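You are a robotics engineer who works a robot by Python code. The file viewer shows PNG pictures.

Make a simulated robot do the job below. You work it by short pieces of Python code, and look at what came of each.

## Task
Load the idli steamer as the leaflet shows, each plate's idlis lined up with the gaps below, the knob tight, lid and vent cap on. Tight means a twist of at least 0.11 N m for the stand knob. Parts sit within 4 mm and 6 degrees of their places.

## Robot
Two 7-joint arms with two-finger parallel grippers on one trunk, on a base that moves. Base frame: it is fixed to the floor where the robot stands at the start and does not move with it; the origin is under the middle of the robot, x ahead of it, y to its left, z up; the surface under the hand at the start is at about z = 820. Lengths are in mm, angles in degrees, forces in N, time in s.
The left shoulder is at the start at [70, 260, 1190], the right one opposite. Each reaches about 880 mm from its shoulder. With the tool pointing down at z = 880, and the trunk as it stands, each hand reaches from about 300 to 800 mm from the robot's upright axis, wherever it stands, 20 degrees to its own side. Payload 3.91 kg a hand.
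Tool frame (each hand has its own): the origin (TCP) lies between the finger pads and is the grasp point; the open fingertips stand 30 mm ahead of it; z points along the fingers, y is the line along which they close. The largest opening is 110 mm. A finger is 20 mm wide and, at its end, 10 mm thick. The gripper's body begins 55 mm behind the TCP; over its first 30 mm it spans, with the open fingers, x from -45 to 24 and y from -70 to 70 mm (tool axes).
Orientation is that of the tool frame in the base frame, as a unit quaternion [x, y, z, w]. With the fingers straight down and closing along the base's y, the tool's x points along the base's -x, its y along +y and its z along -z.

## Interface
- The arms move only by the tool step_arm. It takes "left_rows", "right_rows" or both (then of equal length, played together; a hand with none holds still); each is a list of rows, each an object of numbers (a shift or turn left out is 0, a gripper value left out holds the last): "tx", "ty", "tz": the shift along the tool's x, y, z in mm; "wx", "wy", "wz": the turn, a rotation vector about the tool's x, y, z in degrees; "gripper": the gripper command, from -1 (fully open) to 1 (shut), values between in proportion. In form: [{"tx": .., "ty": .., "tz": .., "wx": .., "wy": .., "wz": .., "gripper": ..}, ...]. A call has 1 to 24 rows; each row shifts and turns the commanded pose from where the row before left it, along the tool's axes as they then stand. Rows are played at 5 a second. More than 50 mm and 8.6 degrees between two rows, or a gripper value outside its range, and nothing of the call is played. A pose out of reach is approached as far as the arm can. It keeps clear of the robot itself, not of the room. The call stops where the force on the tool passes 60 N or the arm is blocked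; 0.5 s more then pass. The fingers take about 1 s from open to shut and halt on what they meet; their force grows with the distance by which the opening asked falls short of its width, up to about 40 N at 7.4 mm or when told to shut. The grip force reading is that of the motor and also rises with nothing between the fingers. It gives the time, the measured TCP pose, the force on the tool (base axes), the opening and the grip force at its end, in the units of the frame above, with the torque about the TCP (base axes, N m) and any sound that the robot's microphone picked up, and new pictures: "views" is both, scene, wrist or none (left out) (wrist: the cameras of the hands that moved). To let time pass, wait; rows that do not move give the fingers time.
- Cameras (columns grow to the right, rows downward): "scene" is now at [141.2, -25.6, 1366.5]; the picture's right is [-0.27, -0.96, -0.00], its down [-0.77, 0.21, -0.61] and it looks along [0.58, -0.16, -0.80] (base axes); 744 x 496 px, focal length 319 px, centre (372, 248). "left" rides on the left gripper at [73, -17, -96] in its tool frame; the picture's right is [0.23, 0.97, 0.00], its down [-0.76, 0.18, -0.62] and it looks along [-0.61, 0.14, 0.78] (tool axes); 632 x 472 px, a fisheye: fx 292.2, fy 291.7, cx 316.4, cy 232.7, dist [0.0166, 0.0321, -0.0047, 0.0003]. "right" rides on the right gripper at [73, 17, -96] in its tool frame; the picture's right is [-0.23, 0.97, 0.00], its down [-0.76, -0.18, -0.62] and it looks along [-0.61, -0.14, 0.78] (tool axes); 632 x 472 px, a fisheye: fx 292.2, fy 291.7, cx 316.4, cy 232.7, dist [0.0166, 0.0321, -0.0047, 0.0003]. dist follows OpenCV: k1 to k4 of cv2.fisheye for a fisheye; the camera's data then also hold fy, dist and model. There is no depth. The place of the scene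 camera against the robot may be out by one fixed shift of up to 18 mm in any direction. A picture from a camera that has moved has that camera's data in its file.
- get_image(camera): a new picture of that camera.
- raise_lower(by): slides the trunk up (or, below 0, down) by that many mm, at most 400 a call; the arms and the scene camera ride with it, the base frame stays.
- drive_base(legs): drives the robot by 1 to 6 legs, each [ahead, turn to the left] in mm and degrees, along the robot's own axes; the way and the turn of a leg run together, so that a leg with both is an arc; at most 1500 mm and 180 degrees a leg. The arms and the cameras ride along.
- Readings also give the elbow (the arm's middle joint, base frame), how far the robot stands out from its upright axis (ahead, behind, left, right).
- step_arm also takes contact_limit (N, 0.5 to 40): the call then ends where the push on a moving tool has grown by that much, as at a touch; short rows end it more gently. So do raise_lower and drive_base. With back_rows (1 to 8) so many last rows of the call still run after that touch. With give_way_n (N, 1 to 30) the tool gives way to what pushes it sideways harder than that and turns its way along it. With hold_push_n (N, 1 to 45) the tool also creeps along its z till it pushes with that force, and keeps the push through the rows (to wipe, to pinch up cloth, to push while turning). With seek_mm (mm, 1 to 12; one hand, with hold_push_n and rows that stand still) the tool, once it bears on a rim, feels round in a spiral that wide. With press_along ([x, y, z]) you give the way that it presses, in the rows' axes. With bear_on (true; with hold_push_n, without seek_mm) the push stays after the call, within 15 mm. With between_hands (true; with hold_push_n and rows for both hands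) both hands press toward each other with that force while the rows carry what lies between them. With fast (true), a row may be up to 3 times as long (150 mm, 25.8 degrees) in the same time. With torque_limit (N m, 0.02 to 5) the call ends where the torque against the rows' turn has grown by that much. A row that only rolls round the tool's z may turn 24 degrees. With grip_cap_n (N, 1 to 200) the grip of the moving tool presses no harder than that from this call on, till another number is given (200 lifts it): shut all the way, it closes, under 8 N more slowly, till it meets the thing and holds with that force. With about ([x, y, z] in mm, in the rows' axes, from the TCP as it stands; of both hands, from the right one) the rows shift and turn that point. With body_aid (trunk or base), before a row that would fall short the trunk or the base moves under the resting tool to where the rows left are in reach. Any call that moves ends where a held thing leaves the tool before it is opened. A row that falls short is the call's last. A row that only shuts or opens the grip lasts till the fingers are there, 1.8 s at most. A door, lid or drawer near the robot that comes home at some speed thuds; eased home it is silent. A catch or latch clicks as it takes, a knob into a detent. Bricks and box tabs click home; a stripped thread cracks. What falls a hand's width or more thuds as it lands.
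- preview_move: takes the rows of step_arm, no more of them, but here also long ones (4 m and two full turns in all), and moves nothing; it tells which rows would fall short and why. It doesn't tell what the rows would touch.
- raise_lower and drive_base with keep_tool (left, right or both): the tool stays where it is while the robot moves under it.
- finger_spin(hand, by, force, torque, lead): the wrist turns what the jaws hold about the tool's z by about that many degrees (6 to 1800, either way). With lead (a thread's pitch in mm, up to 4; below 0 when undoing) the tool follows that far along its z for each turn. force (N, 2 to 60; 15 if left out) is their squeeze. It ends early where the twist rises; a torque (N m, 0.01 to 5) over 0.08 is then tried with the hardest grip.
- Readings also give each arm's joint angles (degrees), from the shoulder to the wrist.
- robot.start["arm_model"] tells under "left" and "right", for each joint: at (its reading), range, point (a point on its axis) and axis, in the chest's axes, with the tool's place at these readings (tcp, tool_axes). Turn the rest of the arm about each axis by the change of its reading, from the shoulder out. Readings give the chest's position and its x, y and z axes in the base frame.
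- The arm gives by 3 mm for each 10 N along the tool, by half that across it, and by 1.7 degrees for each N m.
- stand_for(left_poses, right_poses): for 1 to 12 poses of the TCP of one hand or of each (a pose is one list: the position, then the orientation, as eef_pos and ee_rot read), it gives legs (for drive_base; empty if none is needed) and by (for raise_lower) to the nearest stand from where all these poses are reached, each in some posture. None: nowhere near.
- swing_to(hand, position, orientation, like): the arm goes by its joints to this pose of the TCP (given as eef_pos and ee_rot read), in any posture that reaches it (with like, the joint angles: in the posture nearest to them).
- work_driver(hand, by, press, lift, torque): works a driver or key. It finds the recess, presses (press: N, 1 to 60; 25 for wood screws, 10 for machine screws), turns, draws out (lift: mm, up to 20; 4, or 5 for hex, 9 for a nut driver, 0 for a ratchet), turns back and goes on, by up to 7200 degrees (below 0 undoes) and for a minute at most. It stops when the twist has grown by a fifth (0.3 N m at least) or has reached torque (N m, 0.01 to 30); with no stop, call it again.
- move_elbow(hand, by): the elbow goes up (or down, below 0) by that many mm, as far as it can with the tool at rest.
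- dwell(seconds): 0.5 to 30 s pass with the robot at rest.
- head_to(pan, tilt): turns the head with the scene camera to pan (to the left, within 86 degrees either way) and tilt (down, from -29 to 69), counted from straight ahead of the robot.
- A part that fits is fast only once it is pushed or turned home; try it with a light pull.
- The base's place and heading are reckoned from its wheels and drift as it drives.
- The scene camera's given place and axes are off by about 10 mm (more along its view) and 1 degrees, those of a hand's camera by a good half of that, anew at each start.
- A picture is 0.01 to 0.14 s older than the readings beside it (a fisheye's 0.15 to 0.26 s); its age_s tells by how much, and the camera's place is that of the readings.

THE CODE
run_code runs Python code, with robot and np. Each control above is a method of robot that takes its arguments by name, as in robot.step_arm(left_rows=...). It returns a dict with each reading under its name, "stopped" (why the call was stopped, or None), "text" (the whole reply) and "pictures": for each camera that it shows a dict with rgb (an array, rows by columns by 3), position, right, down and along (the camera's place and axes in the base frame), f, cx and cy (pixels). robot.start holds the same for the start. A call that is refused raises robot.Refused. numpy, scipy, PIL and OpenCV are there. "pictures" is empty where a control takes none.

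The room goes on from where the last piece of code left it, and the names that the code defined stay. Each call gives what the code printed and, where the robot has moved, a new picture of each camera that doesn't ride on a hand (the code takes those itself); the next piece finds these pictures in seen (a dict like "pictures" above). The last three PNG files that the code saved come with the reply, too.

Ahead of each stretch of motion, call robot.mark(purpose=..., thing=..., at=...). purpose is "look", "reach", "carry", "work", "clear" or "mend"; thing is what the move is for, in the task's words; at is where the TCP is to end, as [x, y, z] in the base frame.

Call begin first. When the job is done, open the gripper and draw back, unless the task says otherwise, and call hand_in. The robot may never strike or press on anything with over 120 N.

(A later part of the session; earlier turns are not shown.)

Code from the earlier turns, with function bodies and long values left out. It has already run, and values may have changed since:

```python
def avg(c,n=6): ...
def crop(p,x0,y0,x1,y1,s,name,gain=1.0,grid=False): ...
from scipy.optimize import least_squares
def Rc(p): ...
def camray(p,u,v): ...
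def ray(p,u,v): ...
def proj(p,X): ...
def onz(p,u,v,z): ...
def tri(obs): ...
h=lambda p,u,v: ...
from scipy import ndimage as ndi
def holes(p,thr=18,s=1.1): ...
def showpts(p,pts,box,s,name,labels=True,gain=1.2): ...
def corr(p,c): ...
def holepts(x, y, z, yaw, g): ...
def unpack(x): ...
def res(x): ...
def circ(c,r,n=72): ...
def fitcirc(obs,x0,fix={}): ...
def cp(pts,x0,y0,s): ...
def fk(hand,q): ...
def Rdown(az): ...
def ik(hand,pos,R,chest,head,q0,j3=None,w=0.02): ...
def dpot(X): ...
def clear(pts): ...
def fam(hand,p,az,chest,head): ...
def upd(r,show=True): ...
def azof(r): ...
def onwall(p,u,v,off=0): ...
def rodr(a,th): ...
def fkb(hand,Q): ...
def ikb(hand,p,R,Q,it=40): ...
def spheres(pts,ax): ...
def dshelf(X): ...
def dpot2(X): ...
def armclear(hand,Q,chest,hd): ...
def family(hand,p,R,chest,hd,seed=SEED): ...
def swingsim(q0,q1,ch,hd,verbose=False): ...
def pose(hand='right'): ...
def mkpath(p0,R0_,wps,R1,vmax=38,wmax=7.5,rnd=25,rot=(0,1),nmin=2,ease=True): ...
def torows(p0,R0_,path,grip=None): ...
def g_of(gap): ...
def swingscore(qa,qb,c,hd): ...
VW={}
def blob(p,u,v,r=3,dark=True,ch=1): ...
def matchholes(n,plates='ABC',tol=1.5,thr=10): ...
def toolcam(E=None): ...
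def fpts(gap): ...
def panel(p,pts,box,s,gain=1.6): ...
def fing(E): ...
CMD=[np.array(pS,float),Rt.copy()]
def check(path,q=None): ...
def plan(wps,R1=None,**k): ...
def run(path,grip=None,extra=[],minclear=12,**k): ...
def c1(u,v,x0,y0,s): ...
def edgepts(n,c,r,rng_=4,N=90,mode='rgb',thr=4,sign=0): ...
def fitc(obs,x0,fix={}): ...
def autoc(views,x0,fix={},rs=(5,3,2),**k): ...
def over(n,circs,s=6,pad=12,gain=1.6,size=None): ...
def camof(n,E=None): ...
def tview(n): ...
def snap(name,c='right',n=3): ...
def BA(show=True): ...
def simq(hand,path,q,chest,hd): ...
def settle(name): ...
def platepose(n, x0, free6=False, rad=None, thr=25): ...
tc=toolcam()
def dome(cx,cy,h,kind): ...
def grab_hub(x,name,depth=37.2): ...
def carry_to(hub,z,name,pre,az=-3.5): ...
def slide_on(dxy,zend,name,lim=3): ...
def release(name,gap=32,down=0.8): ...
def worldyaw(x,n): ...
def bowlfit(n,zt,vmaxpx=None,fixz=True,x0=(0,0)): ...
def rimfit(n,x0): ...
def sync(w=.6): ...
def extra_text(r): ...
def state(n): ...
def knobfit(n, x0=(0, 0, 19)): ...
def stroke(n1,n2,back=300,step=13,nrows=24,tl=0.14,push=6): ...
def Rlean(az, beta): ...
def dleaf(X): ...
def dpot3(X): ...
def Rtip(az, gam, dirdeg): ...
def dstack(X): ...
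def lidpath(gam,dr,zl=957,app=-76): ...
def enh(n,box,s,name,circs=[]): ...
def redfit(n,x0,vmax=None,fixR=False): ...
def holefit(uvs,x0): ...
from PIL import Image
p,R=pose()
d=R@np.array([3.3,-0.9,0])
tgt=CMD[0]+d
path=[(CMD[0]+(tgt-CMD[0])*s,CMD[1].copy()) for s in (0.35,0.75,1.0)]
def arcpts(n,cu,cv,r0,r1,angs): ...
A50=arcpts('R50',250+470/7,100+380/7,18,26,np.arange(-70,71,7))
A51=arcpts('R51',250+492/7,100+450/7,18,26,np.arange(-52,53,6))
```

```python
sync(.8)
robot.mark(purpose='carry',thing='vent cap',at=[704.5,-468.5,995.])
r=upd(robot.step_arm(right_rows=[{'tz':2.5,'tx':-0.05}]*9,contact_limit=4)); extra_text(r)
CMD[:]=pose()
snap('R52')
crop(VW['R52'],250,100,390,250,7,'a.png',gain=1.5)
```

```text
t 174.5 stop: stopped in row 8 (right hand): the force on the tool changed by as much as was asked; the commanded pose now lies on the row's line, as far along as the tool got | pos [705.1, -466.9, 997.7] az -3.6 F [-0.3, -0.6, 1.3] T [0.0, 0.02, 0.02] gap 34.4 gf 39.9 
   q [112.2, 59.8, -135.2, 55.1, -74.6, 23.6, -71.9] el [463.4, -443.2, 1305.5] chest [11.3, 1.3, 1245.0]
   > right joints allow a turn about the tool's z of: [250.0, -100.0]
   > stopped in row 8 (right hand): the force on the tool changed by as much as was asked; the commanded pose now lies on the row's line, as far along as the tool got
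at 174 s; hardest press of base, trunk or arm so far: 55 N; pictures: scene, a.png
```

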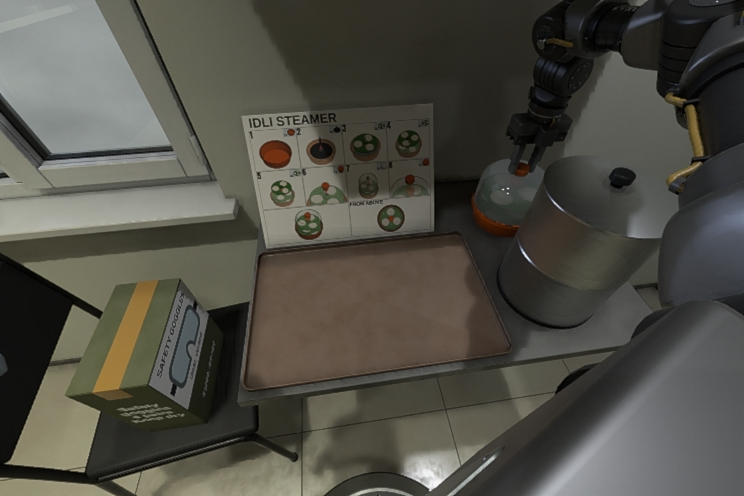

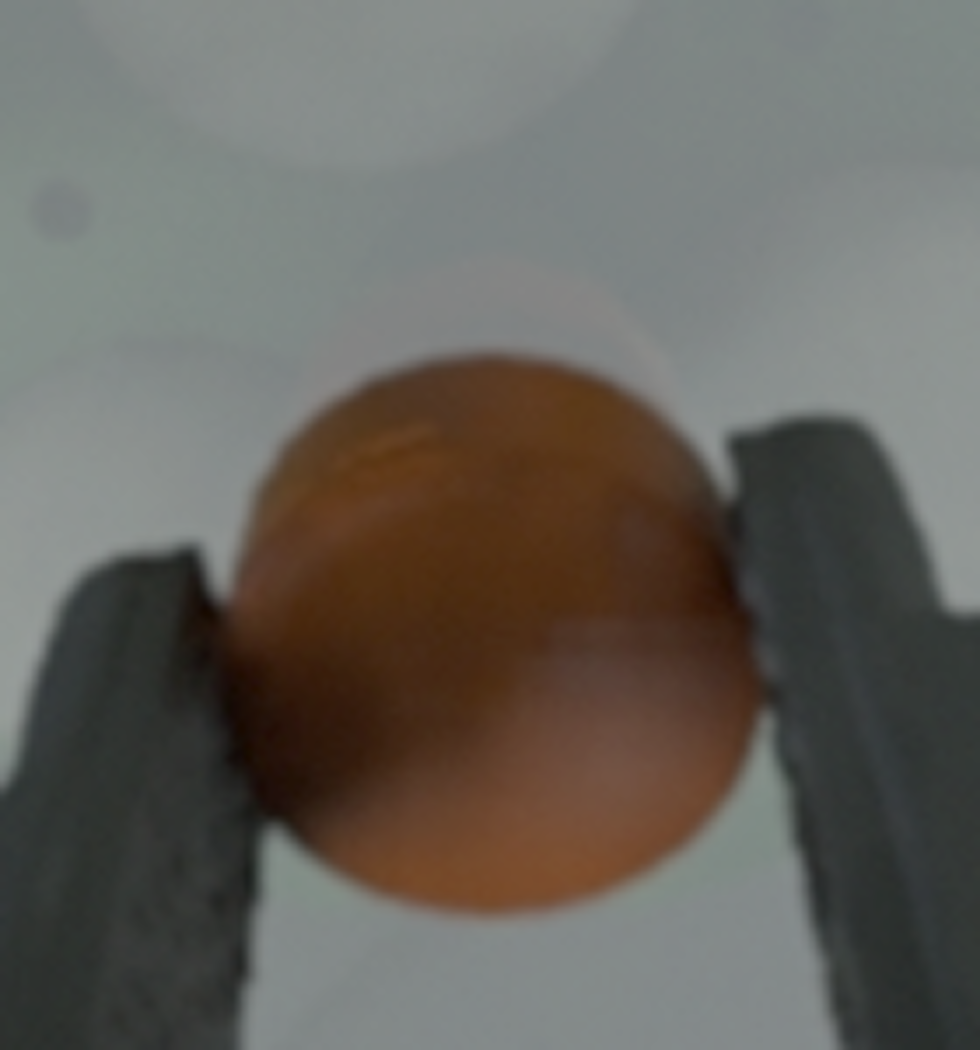

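```python
robot.mark(purpose='work',thing='vent cap',at=[705.,-467.5,995.])
r=upd(robot.step_arm(right_rows=[{}]*7,hold_push_n=18)); extra_text(r)
print(r['text'])
CMD[:]=pose()
snap('R53')
crop(VW['R53'],250,100,390,250,7,'a.png',gain=1.5)
```

```text
t 176.0 stop: None | pos [704.8, -466.6, 997.4] az -3.6 F [1.9, -5.0, 18.8] T [-0.04, 0.06, 0.02] gap 34.4 gf 40.2 
   q [111.7, 59.7, -135.0, 54.8, -74.2, 23.5, -71.8] el [468.7, -444.4, 1300.0] chest [9.3, 3.3, 1244.0]
   > right joints allow a turn about the tool's z of: [250.0, -100.0]
   > heard: snap
clock: 176.0
left_eef_pos: [290.3, 337.9, 1167.9]
left_ee_rot: [-0.305, 0.952, -0.003, 0.001]
left_wrist_force: [-0.3, 0.5, -0.6]
left_mean force: [0.07, 0.2, 0.02]
left_ft_torque: [0.02, 0.0, -0.01]
left_finger_gap: 110.0
left_grip_force: 0.0
left_joint angles: [146.1, 30.2, -124.2, 133.9, -55.5, 32.6, -155.7]
left_elbow: [118.5, 498.4, 1515.9]
right_eef_pos: [704.8, -466.6, 997.4]
right_ee_rot: [1.0, -0.031, 0.003, 0.001]
right_wrist_force: [1.9, -5.0, 18.8]
right_mean force: [1.19, -2.29, 14.07]
right_ft_torque: [-0.04, 0.06, 0.02]
right_finger_gap: 34.4
right_grip_force: 40.2
right_joint angles: [111.7, 59.7, -135.0, 54.8, -74.2, 23.5, -71.8]
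right_elbow: [468.7, -444.4, 1300.0]
right joints allow a turn about the tool's z of: [250.0, -100.0]
trunk travel left (down, up): [-754.0, 186.0]
robot x, y, heading: [9.5, -0.0, 20.3]
stands out: [572.0, 284.0, 508.0, 752.0]
chest position: [9.3, 3.3, 1244.0]
chest axes: [[0.9368, 0.3499, 0.0014], [-0.3499, 0.9368, -0.0015], [-0.0019, 0.001, 1.0]]
head pan, tilt: [-31.9, 47.9]
heard: snap
hardest press of base, trunk or arm so far: 55 N
stops so far: 2
at 176 s; hardest press of base, trunk or arm so far: 55 N; pictures: scene, a.png
```

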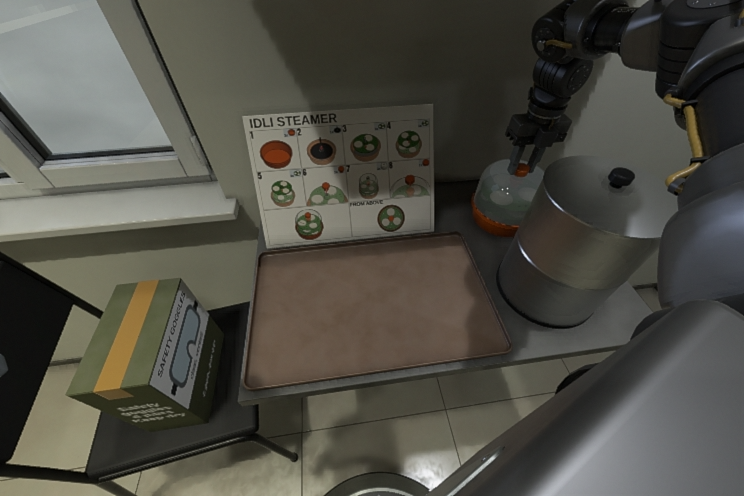

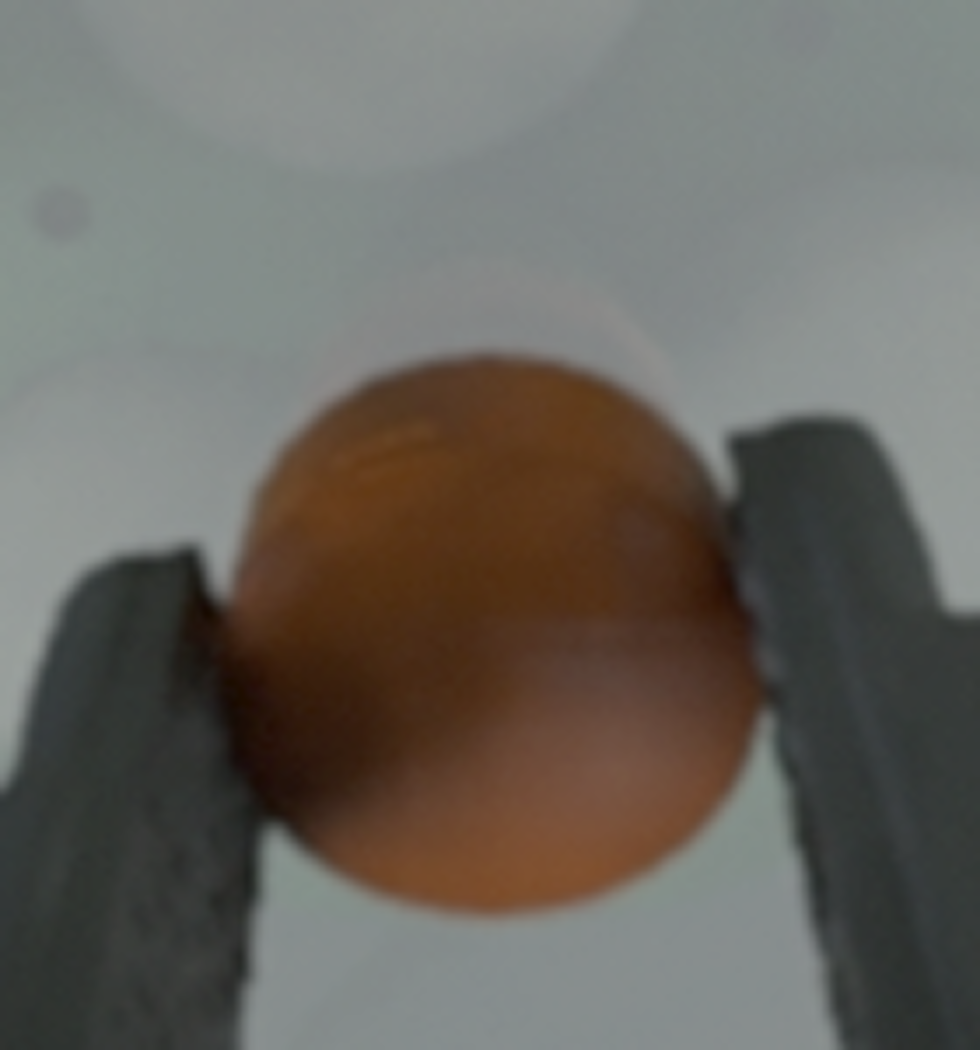

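```python
print([k for k in VW if not k.endswith('@t')])
snap('S60','scene',8)
crop(VW['S60'],235,95,445,250,6,'a.png',gain=1.3)
import os; print(sorted(os.listdir('.')))
```

```text
['R2', 'L2', 'R3', 'L3', 'S4', 'R4', 'S0', 'L0', 'R0', 'S1', 'L1', 'R1', 'R5', 'R6', 'R7', 'R7b', 'R7c', 'R8', 'R9', 'R10', 'R11', 'R12', 'R13', 'R14', 'R15', 'R16', 'R17', 'R18', 'R19', 'R20', 'R21', 'R22', 'R23', 'R24', 'S5', 'R25', 'R26', 'R27', 'S6', 'R28', 'R29', 'R30', 'R31', 'S7', 'R32', 'R33', 'R34', 'R35', 'R36', 'S8', 'R37', 'R38', 'R39', 'R40', 'R41', 'S9', 'R42', 'R43', 'R44', 'S10', 'R45', 'R46', 'R47', 'R48', 'R49', 'R50', 'R51', 'R52', 'R53']
['.link', '.mark', '.new', '.shown', 'a.png', 'b.png', 'c.png', 'left.png', 'now.json', 'pics', 'printed.txt', 'r50.png', 'right.png', 'scene.png', 't.png']
at 176 s; hardest press of base, trunk or arm so far: 55 N; pictures: a.png
```

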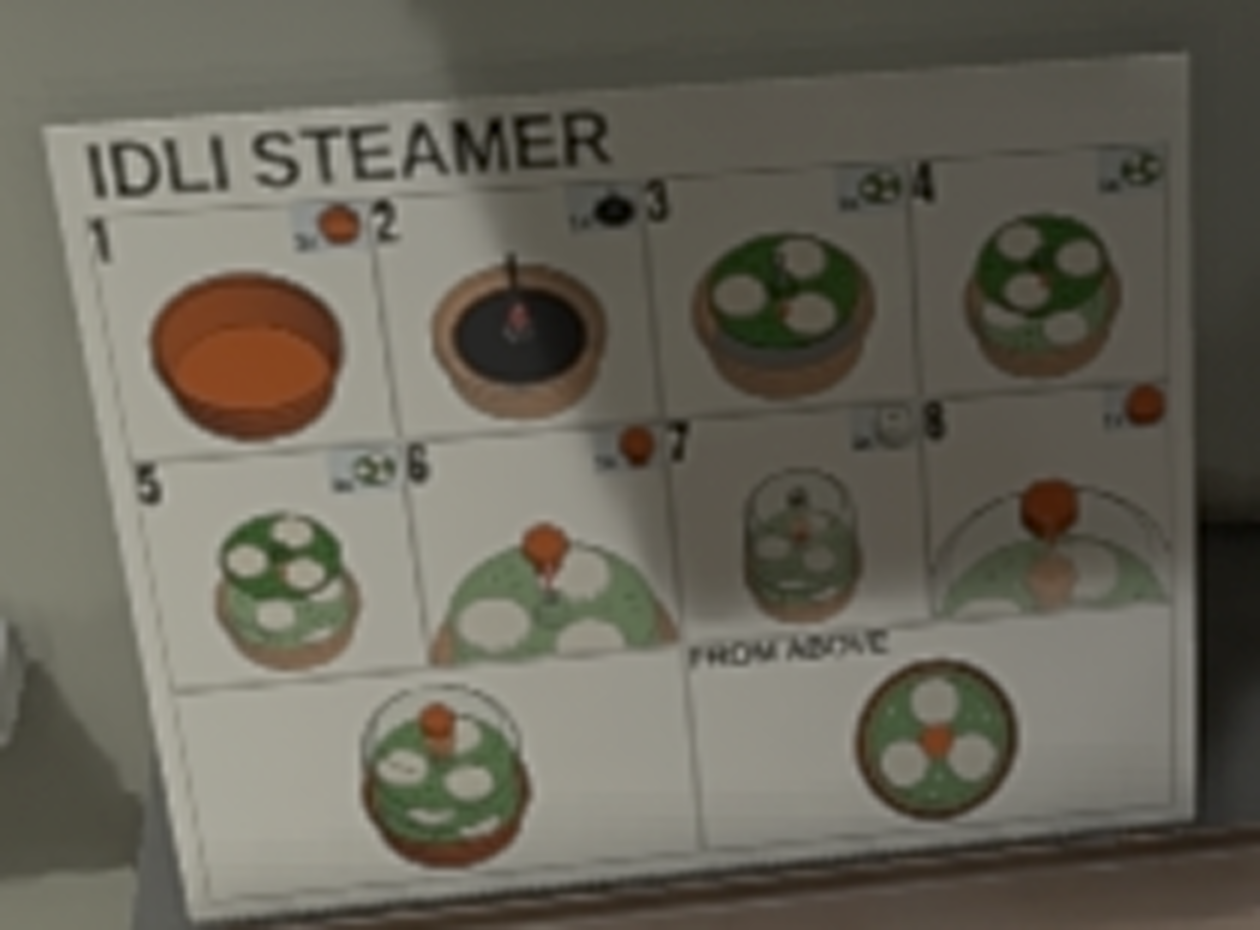

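```python
robot.mark(purpose='work',thing='lid and vent cap',at=[705.,-467.,997.])
r=upd(robot.step_arm(right_rows=[{}]*5,hold_push_n=30)); extra_text(r)
print(r['right_mean force'] if 'right_mean force' in r else '')
CMD[:]=pose()
```

```text
t 177.2 stop: None | pos [704.6, -466.4, 997.3] az -3.6 F [2.6, -6.0, 28.3] T [-0.02, 0.0, 0.0] gap 34.4 gf 39.8 
   q [111.5, 59.8, -134.8, 54.8, -73.9, 23.3, -71.8] el [467.6, -441.4, 1300.6] chest [6.9, 2.8, 1243.9]
   > right joints allow a turn about the tool's z of: [250.0, -100.0]
[2.35, -4.82, 26.53]
at 177 s; hardest press of base, trunk or arm so far: 55 N; pictures: scene
```

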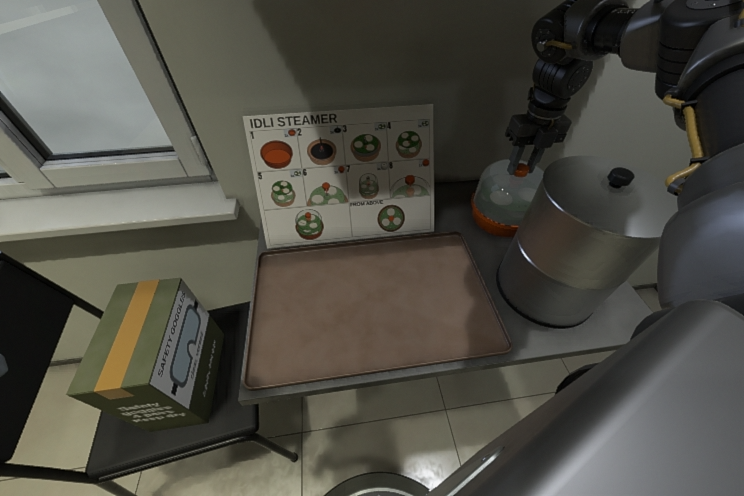

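```python
r=robot.get_image(camera='right')
print({k:v for k,v in r.items() if k not in('pictures','text')})
print(r['text'][:600])
print(g_of(48), g_of(60))
```

```text
{'stopped': None, 'taken': ''}
taken
0.12727272727272732 -0.09090909090909083
at 177 s; hardest press of base, trunk or arm so far: 55 N; pictures: none, as the robot has not moved
```

```python
robot.mark(purpose='clear',thing='vent cap',at=[705.,-467.,998.])
r=upd(robot.step_arm(right_rows=[{}]*4,hold_push_n=2)); extra_text(r)
CMD[:]=pose()
```

```text
t 178.2 stop: None | pos [704.7, -466.7, 997.7] az -3.6 F [-0.3, -0.4, 4.7] T [0.21, -0.1, -0.01] gap 34.4 gf 39.8 
   q [112.1, 60.1, -134.7, 55.2, -74.6, 23.4, -71.9] el [467.5, -445.0, 1301.2] chest [10.5, 1.5, 1242.9]
   > right joints allow a turn about the tool's z of: [250.0, -100.0]
at 178 s; hardest press of base, trunk or arm so far: 55 N; pictures: scene
```

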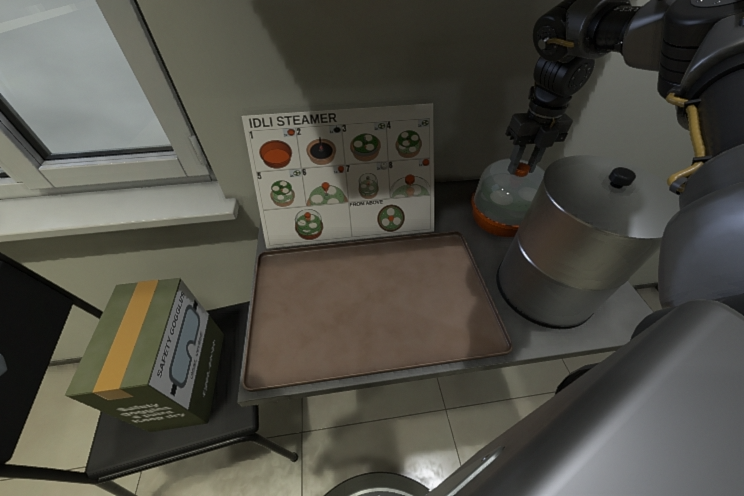

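```python
p0=CMD[0].copy(); R=CMD[1].copy()
robot.mark(purpose='clear',thing='vent cap',at=[float(p0[0]),float(p0[1]),1032.])
path=[(p0+[0,0,dz],R) for dz in (0.7,1.2,1.5,8,20,30,35)]
r=run(path,grip=g_of(56))
settle('R54')
Image.fromarray(VW['R54']['rgb']).resize((1264,944),Image.LANCZOS).save('b.png')
snap('S61','scene',6)
crop(VW['S61'],455,130,575,245,8,'a.png',gain=1.3)
```

```text
plan: n=7 shelf 51 pot 92 ikerr 0.2 qend [ 117.   59. -137.   55.  -77.   25.  -73.] elbow [ 464. -441. 1324.] | every row is in reach
t 180.4 stop: None | pos [703.8, -466.5, 1032.3] az -4.0 F [-0.1, -0.5, 0.5] T [-0.03, -0.01, 0.02] gap 56.2 gf 0.1 
   q [116.4, 59.2, -135.2, 54.3, -79.4, 23.4, -73.5] el [462.9, -441.3, 1321.8] chest [10.4, 1.7, 1244.0]
   meas-cmd [-0.9  0.2 -0.4] [-0.34  0.13 -0.46] arm clear [array([50.]), array([107.])]
   > right joints allow a turn about the tool's z of: [250.0, -100.0]
at 181 s; hardest press of base, trunk or arm so far: 55 N; pictures: scene, b.png, a.png
```

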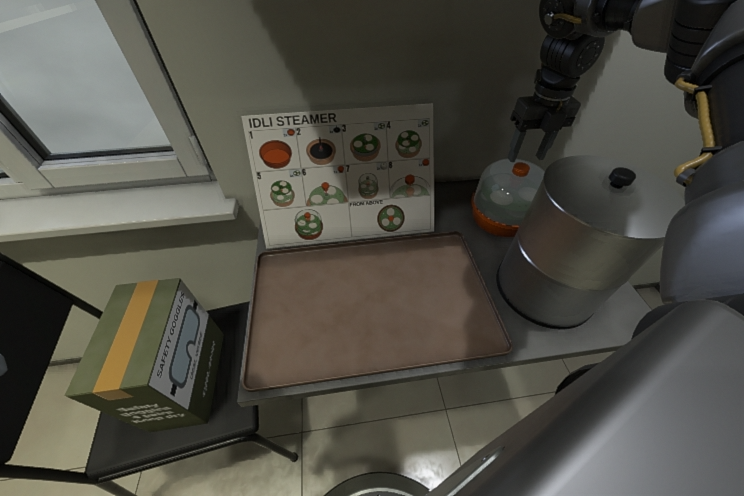

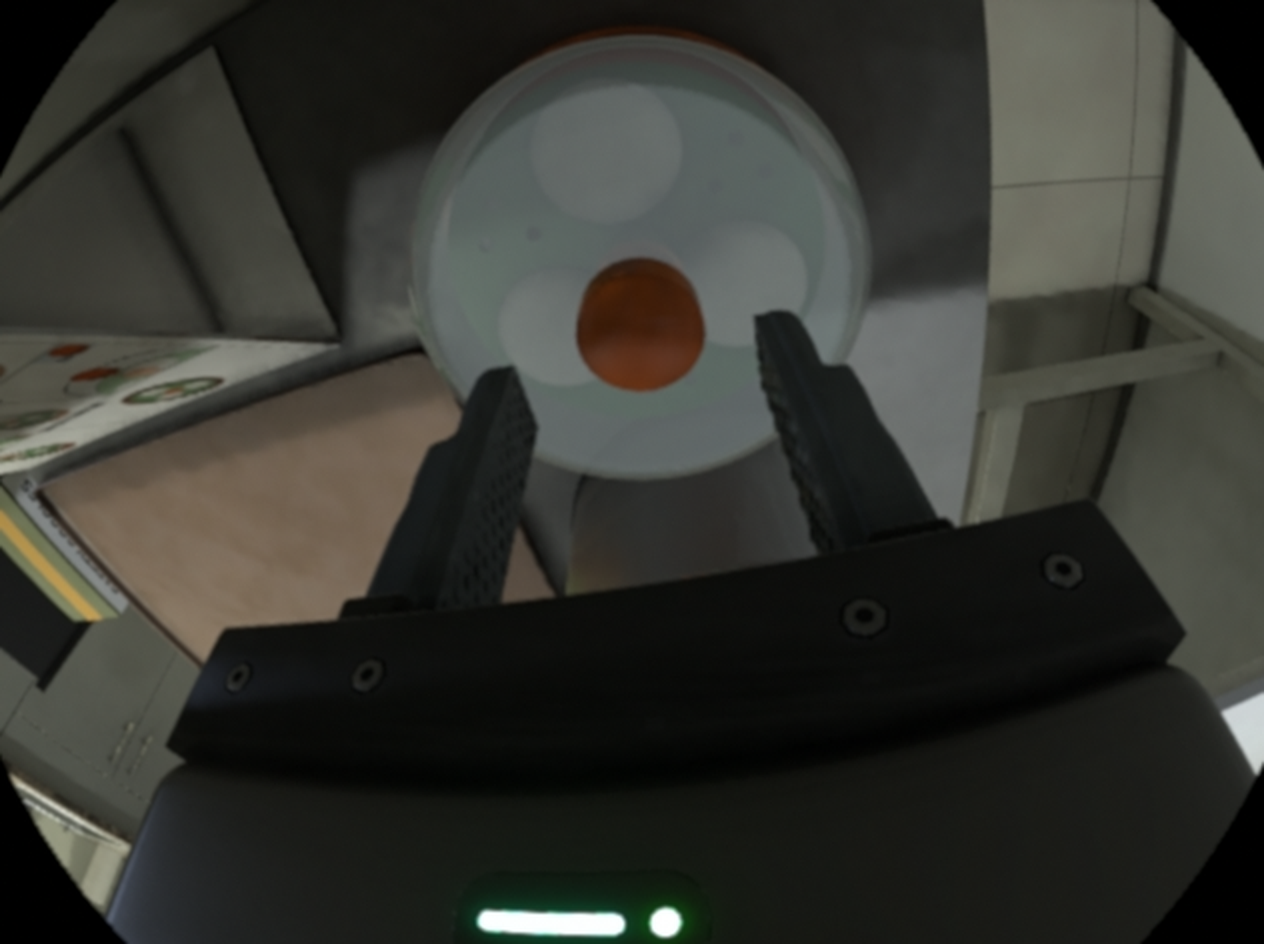

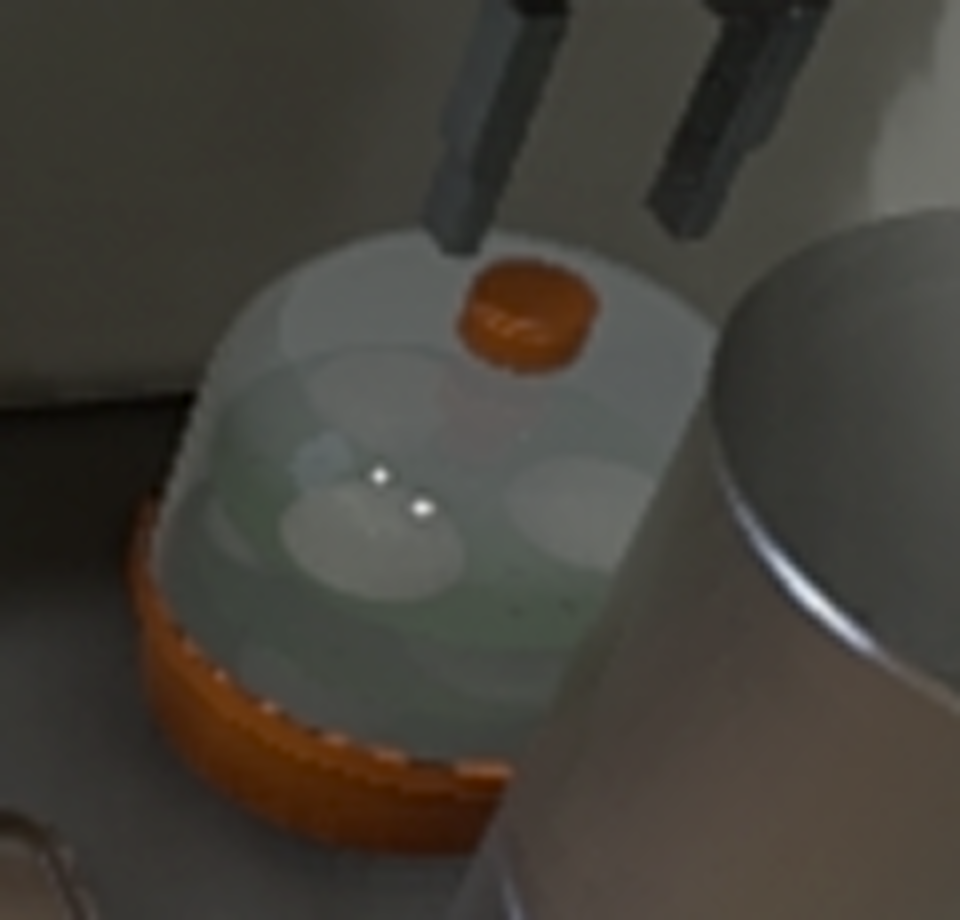

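```python
sync(.8)
path=plan([(690,-410,1030),(655,-335,1008),(590,-210,975)])
print(check(path)[:2], [np.round(p,0).tolist() for p,_ in path])
```

```text
('n=9 shelf 54 pot 83 ikerr 0.0 qend [ 109.   55. -120.  111.  -72.    4.  -12.] elbow [ 486. -412. 1311.]', np.float64(53.5264136379468)) [[699.0, -446.0, 1031.0], [689.0, -410.0, 1029.0], [674.0, -377.0, 1020.0], [659.0, -344.0, 1011.0], [642.0, -311.0, 1002.0], [626.0, -278.0, 993.0], [609.0, -246.0, 984.0], [596.0, -221.0, 978.0], [590.0, -210.0, 975.0]]
at 181 s; hardest press of base, trunk or arm so far: 55 N; pictures: none, as the robot has not moved
```

```python
robot.mark(purpose='clear',thing='idli steamer',at=[590.,-210.,975.])
g=np.r_[[g_of(56)]*3,np.linspace(g_of(66),-1,4),-1,-1]
r=run(path,grip=g)
snap('S62','scene',8)
crop(VW['S62'],455,130,575,245,8,'a.png',gain=1.3)
Image.fromarray(VW['S62']['rgb']).resize((1488,992),Image.LANCZOS).save('b.png')
Image.fromarray(VW['S4']['rgb']).resize((1488,992),Image.LANCZOS).save('c.png')
```

```text
plan: n=9 shelf 54 pot 83 ikerr 0.0 qend [ 109.   55. -120.  111.  -72.    4.  -12.] elbow [ 486. -412. 1311.] | every row is in reach
t 183.1 stop: None | pos [589.7, -211.6, 972.3] az -3.9 F [-0.8, 0.3, 0.8] T [-0.05, -0.02, 0.03] gap 110.0 gf 0.0 
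   q [108.4, 55.2, -119.9, 110.8, -72.7, 4.3, -12.1] el [486.4, -413.8, 1307.4] chest [10.9, 1.5, 1245.1]
   meas-cmd [-0.3 -1.6 -2.7] [-0.34  0.13  0.02] arm clear [array([63.]), array([126.])]
   > right joints allow a turn about the tool's z of: [180.0, -160.0]
at 183 s; hardest press of base, trunk or arm so far: 55 N; pictures: scene, a.png, b.png, c.png
```

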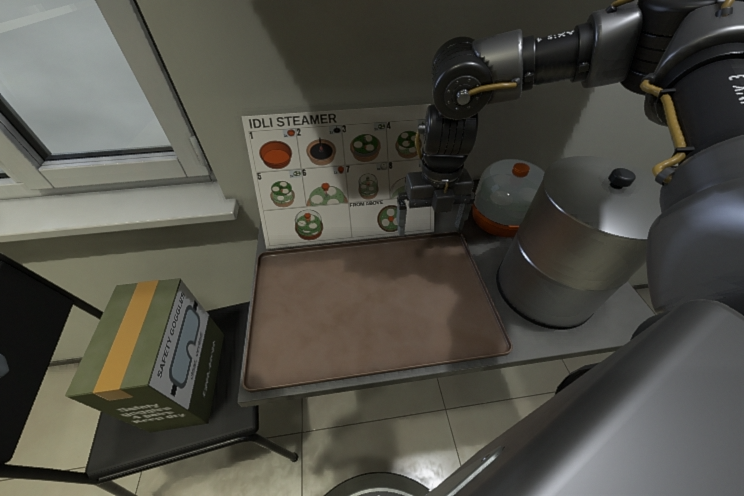

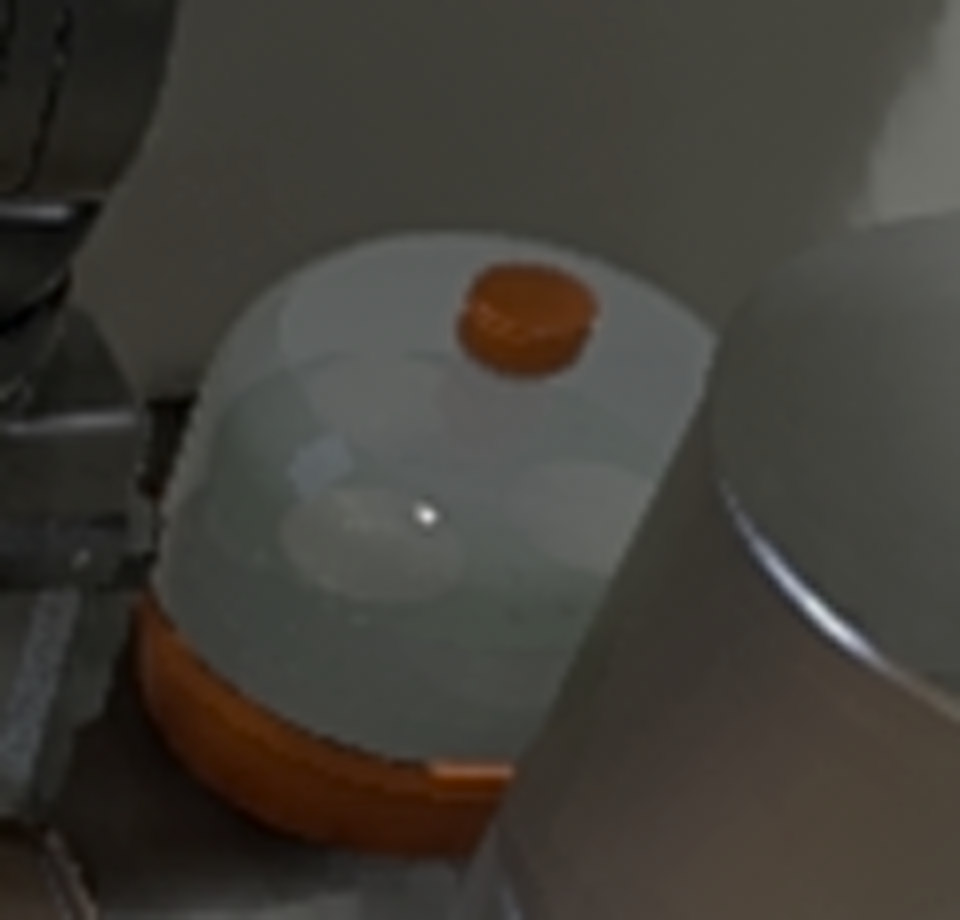

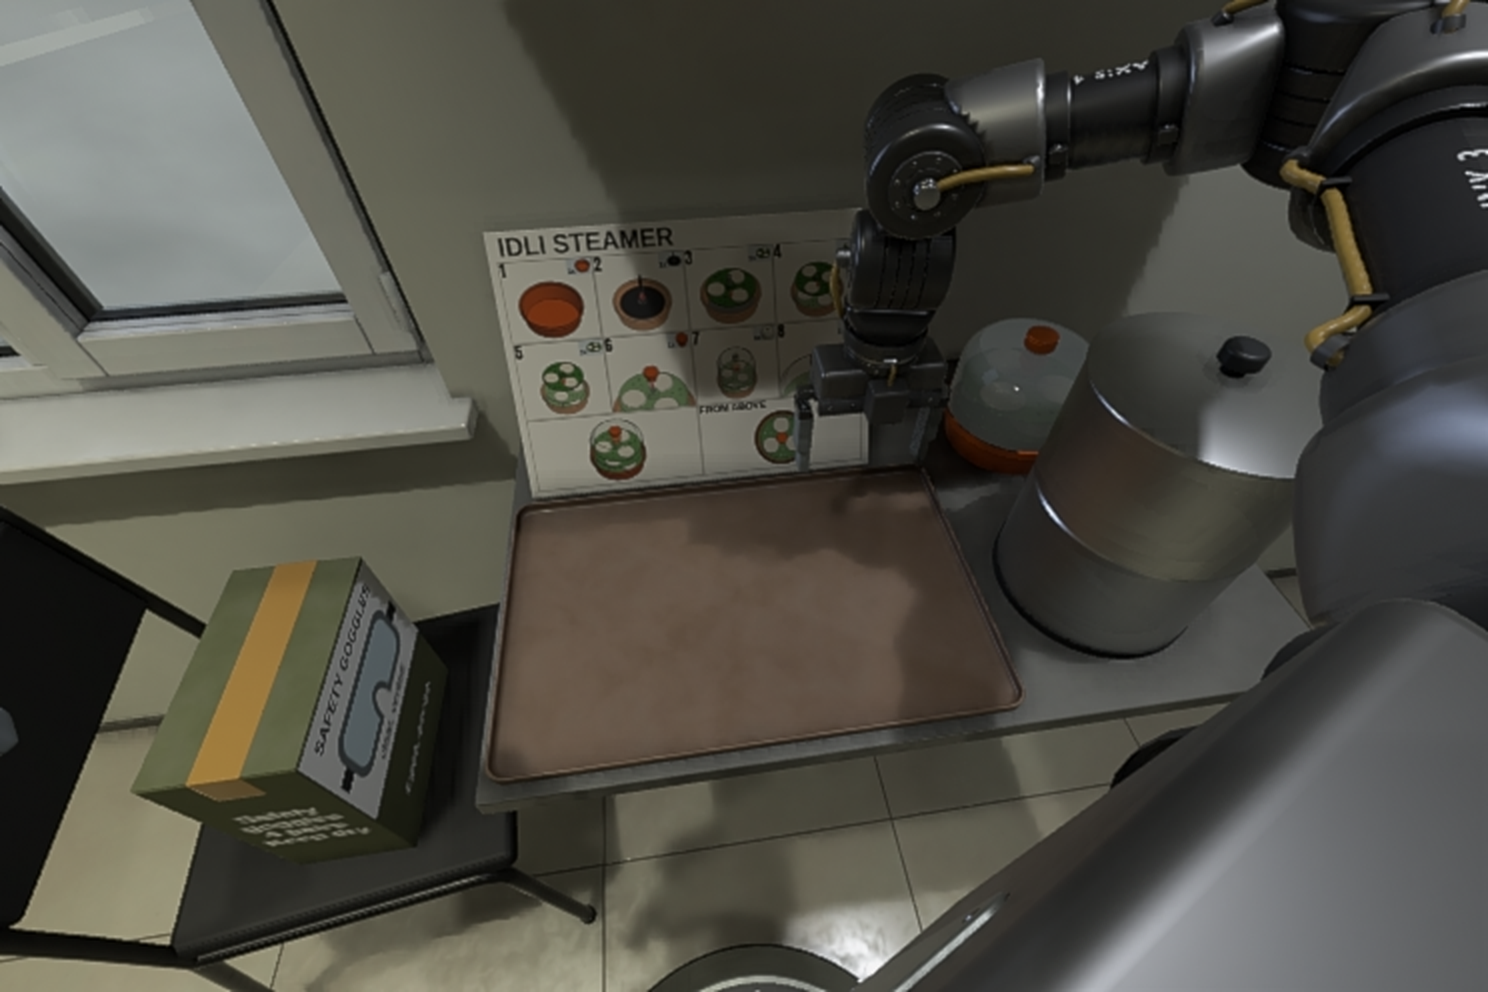

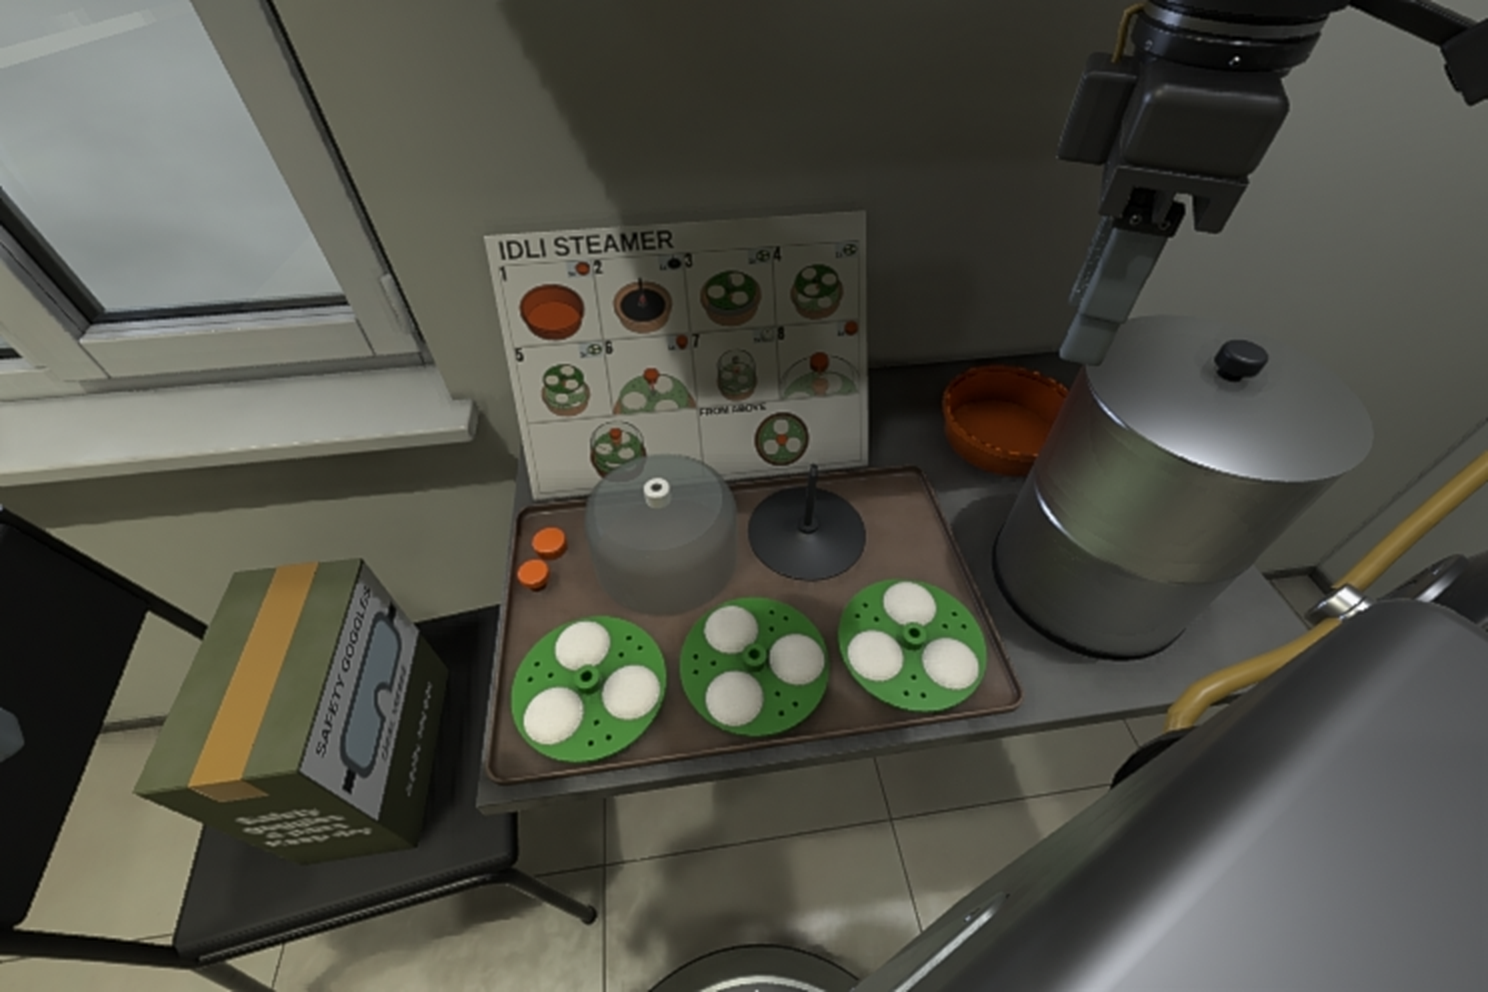

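Request:
hand_in()

```text
Handed in.
```

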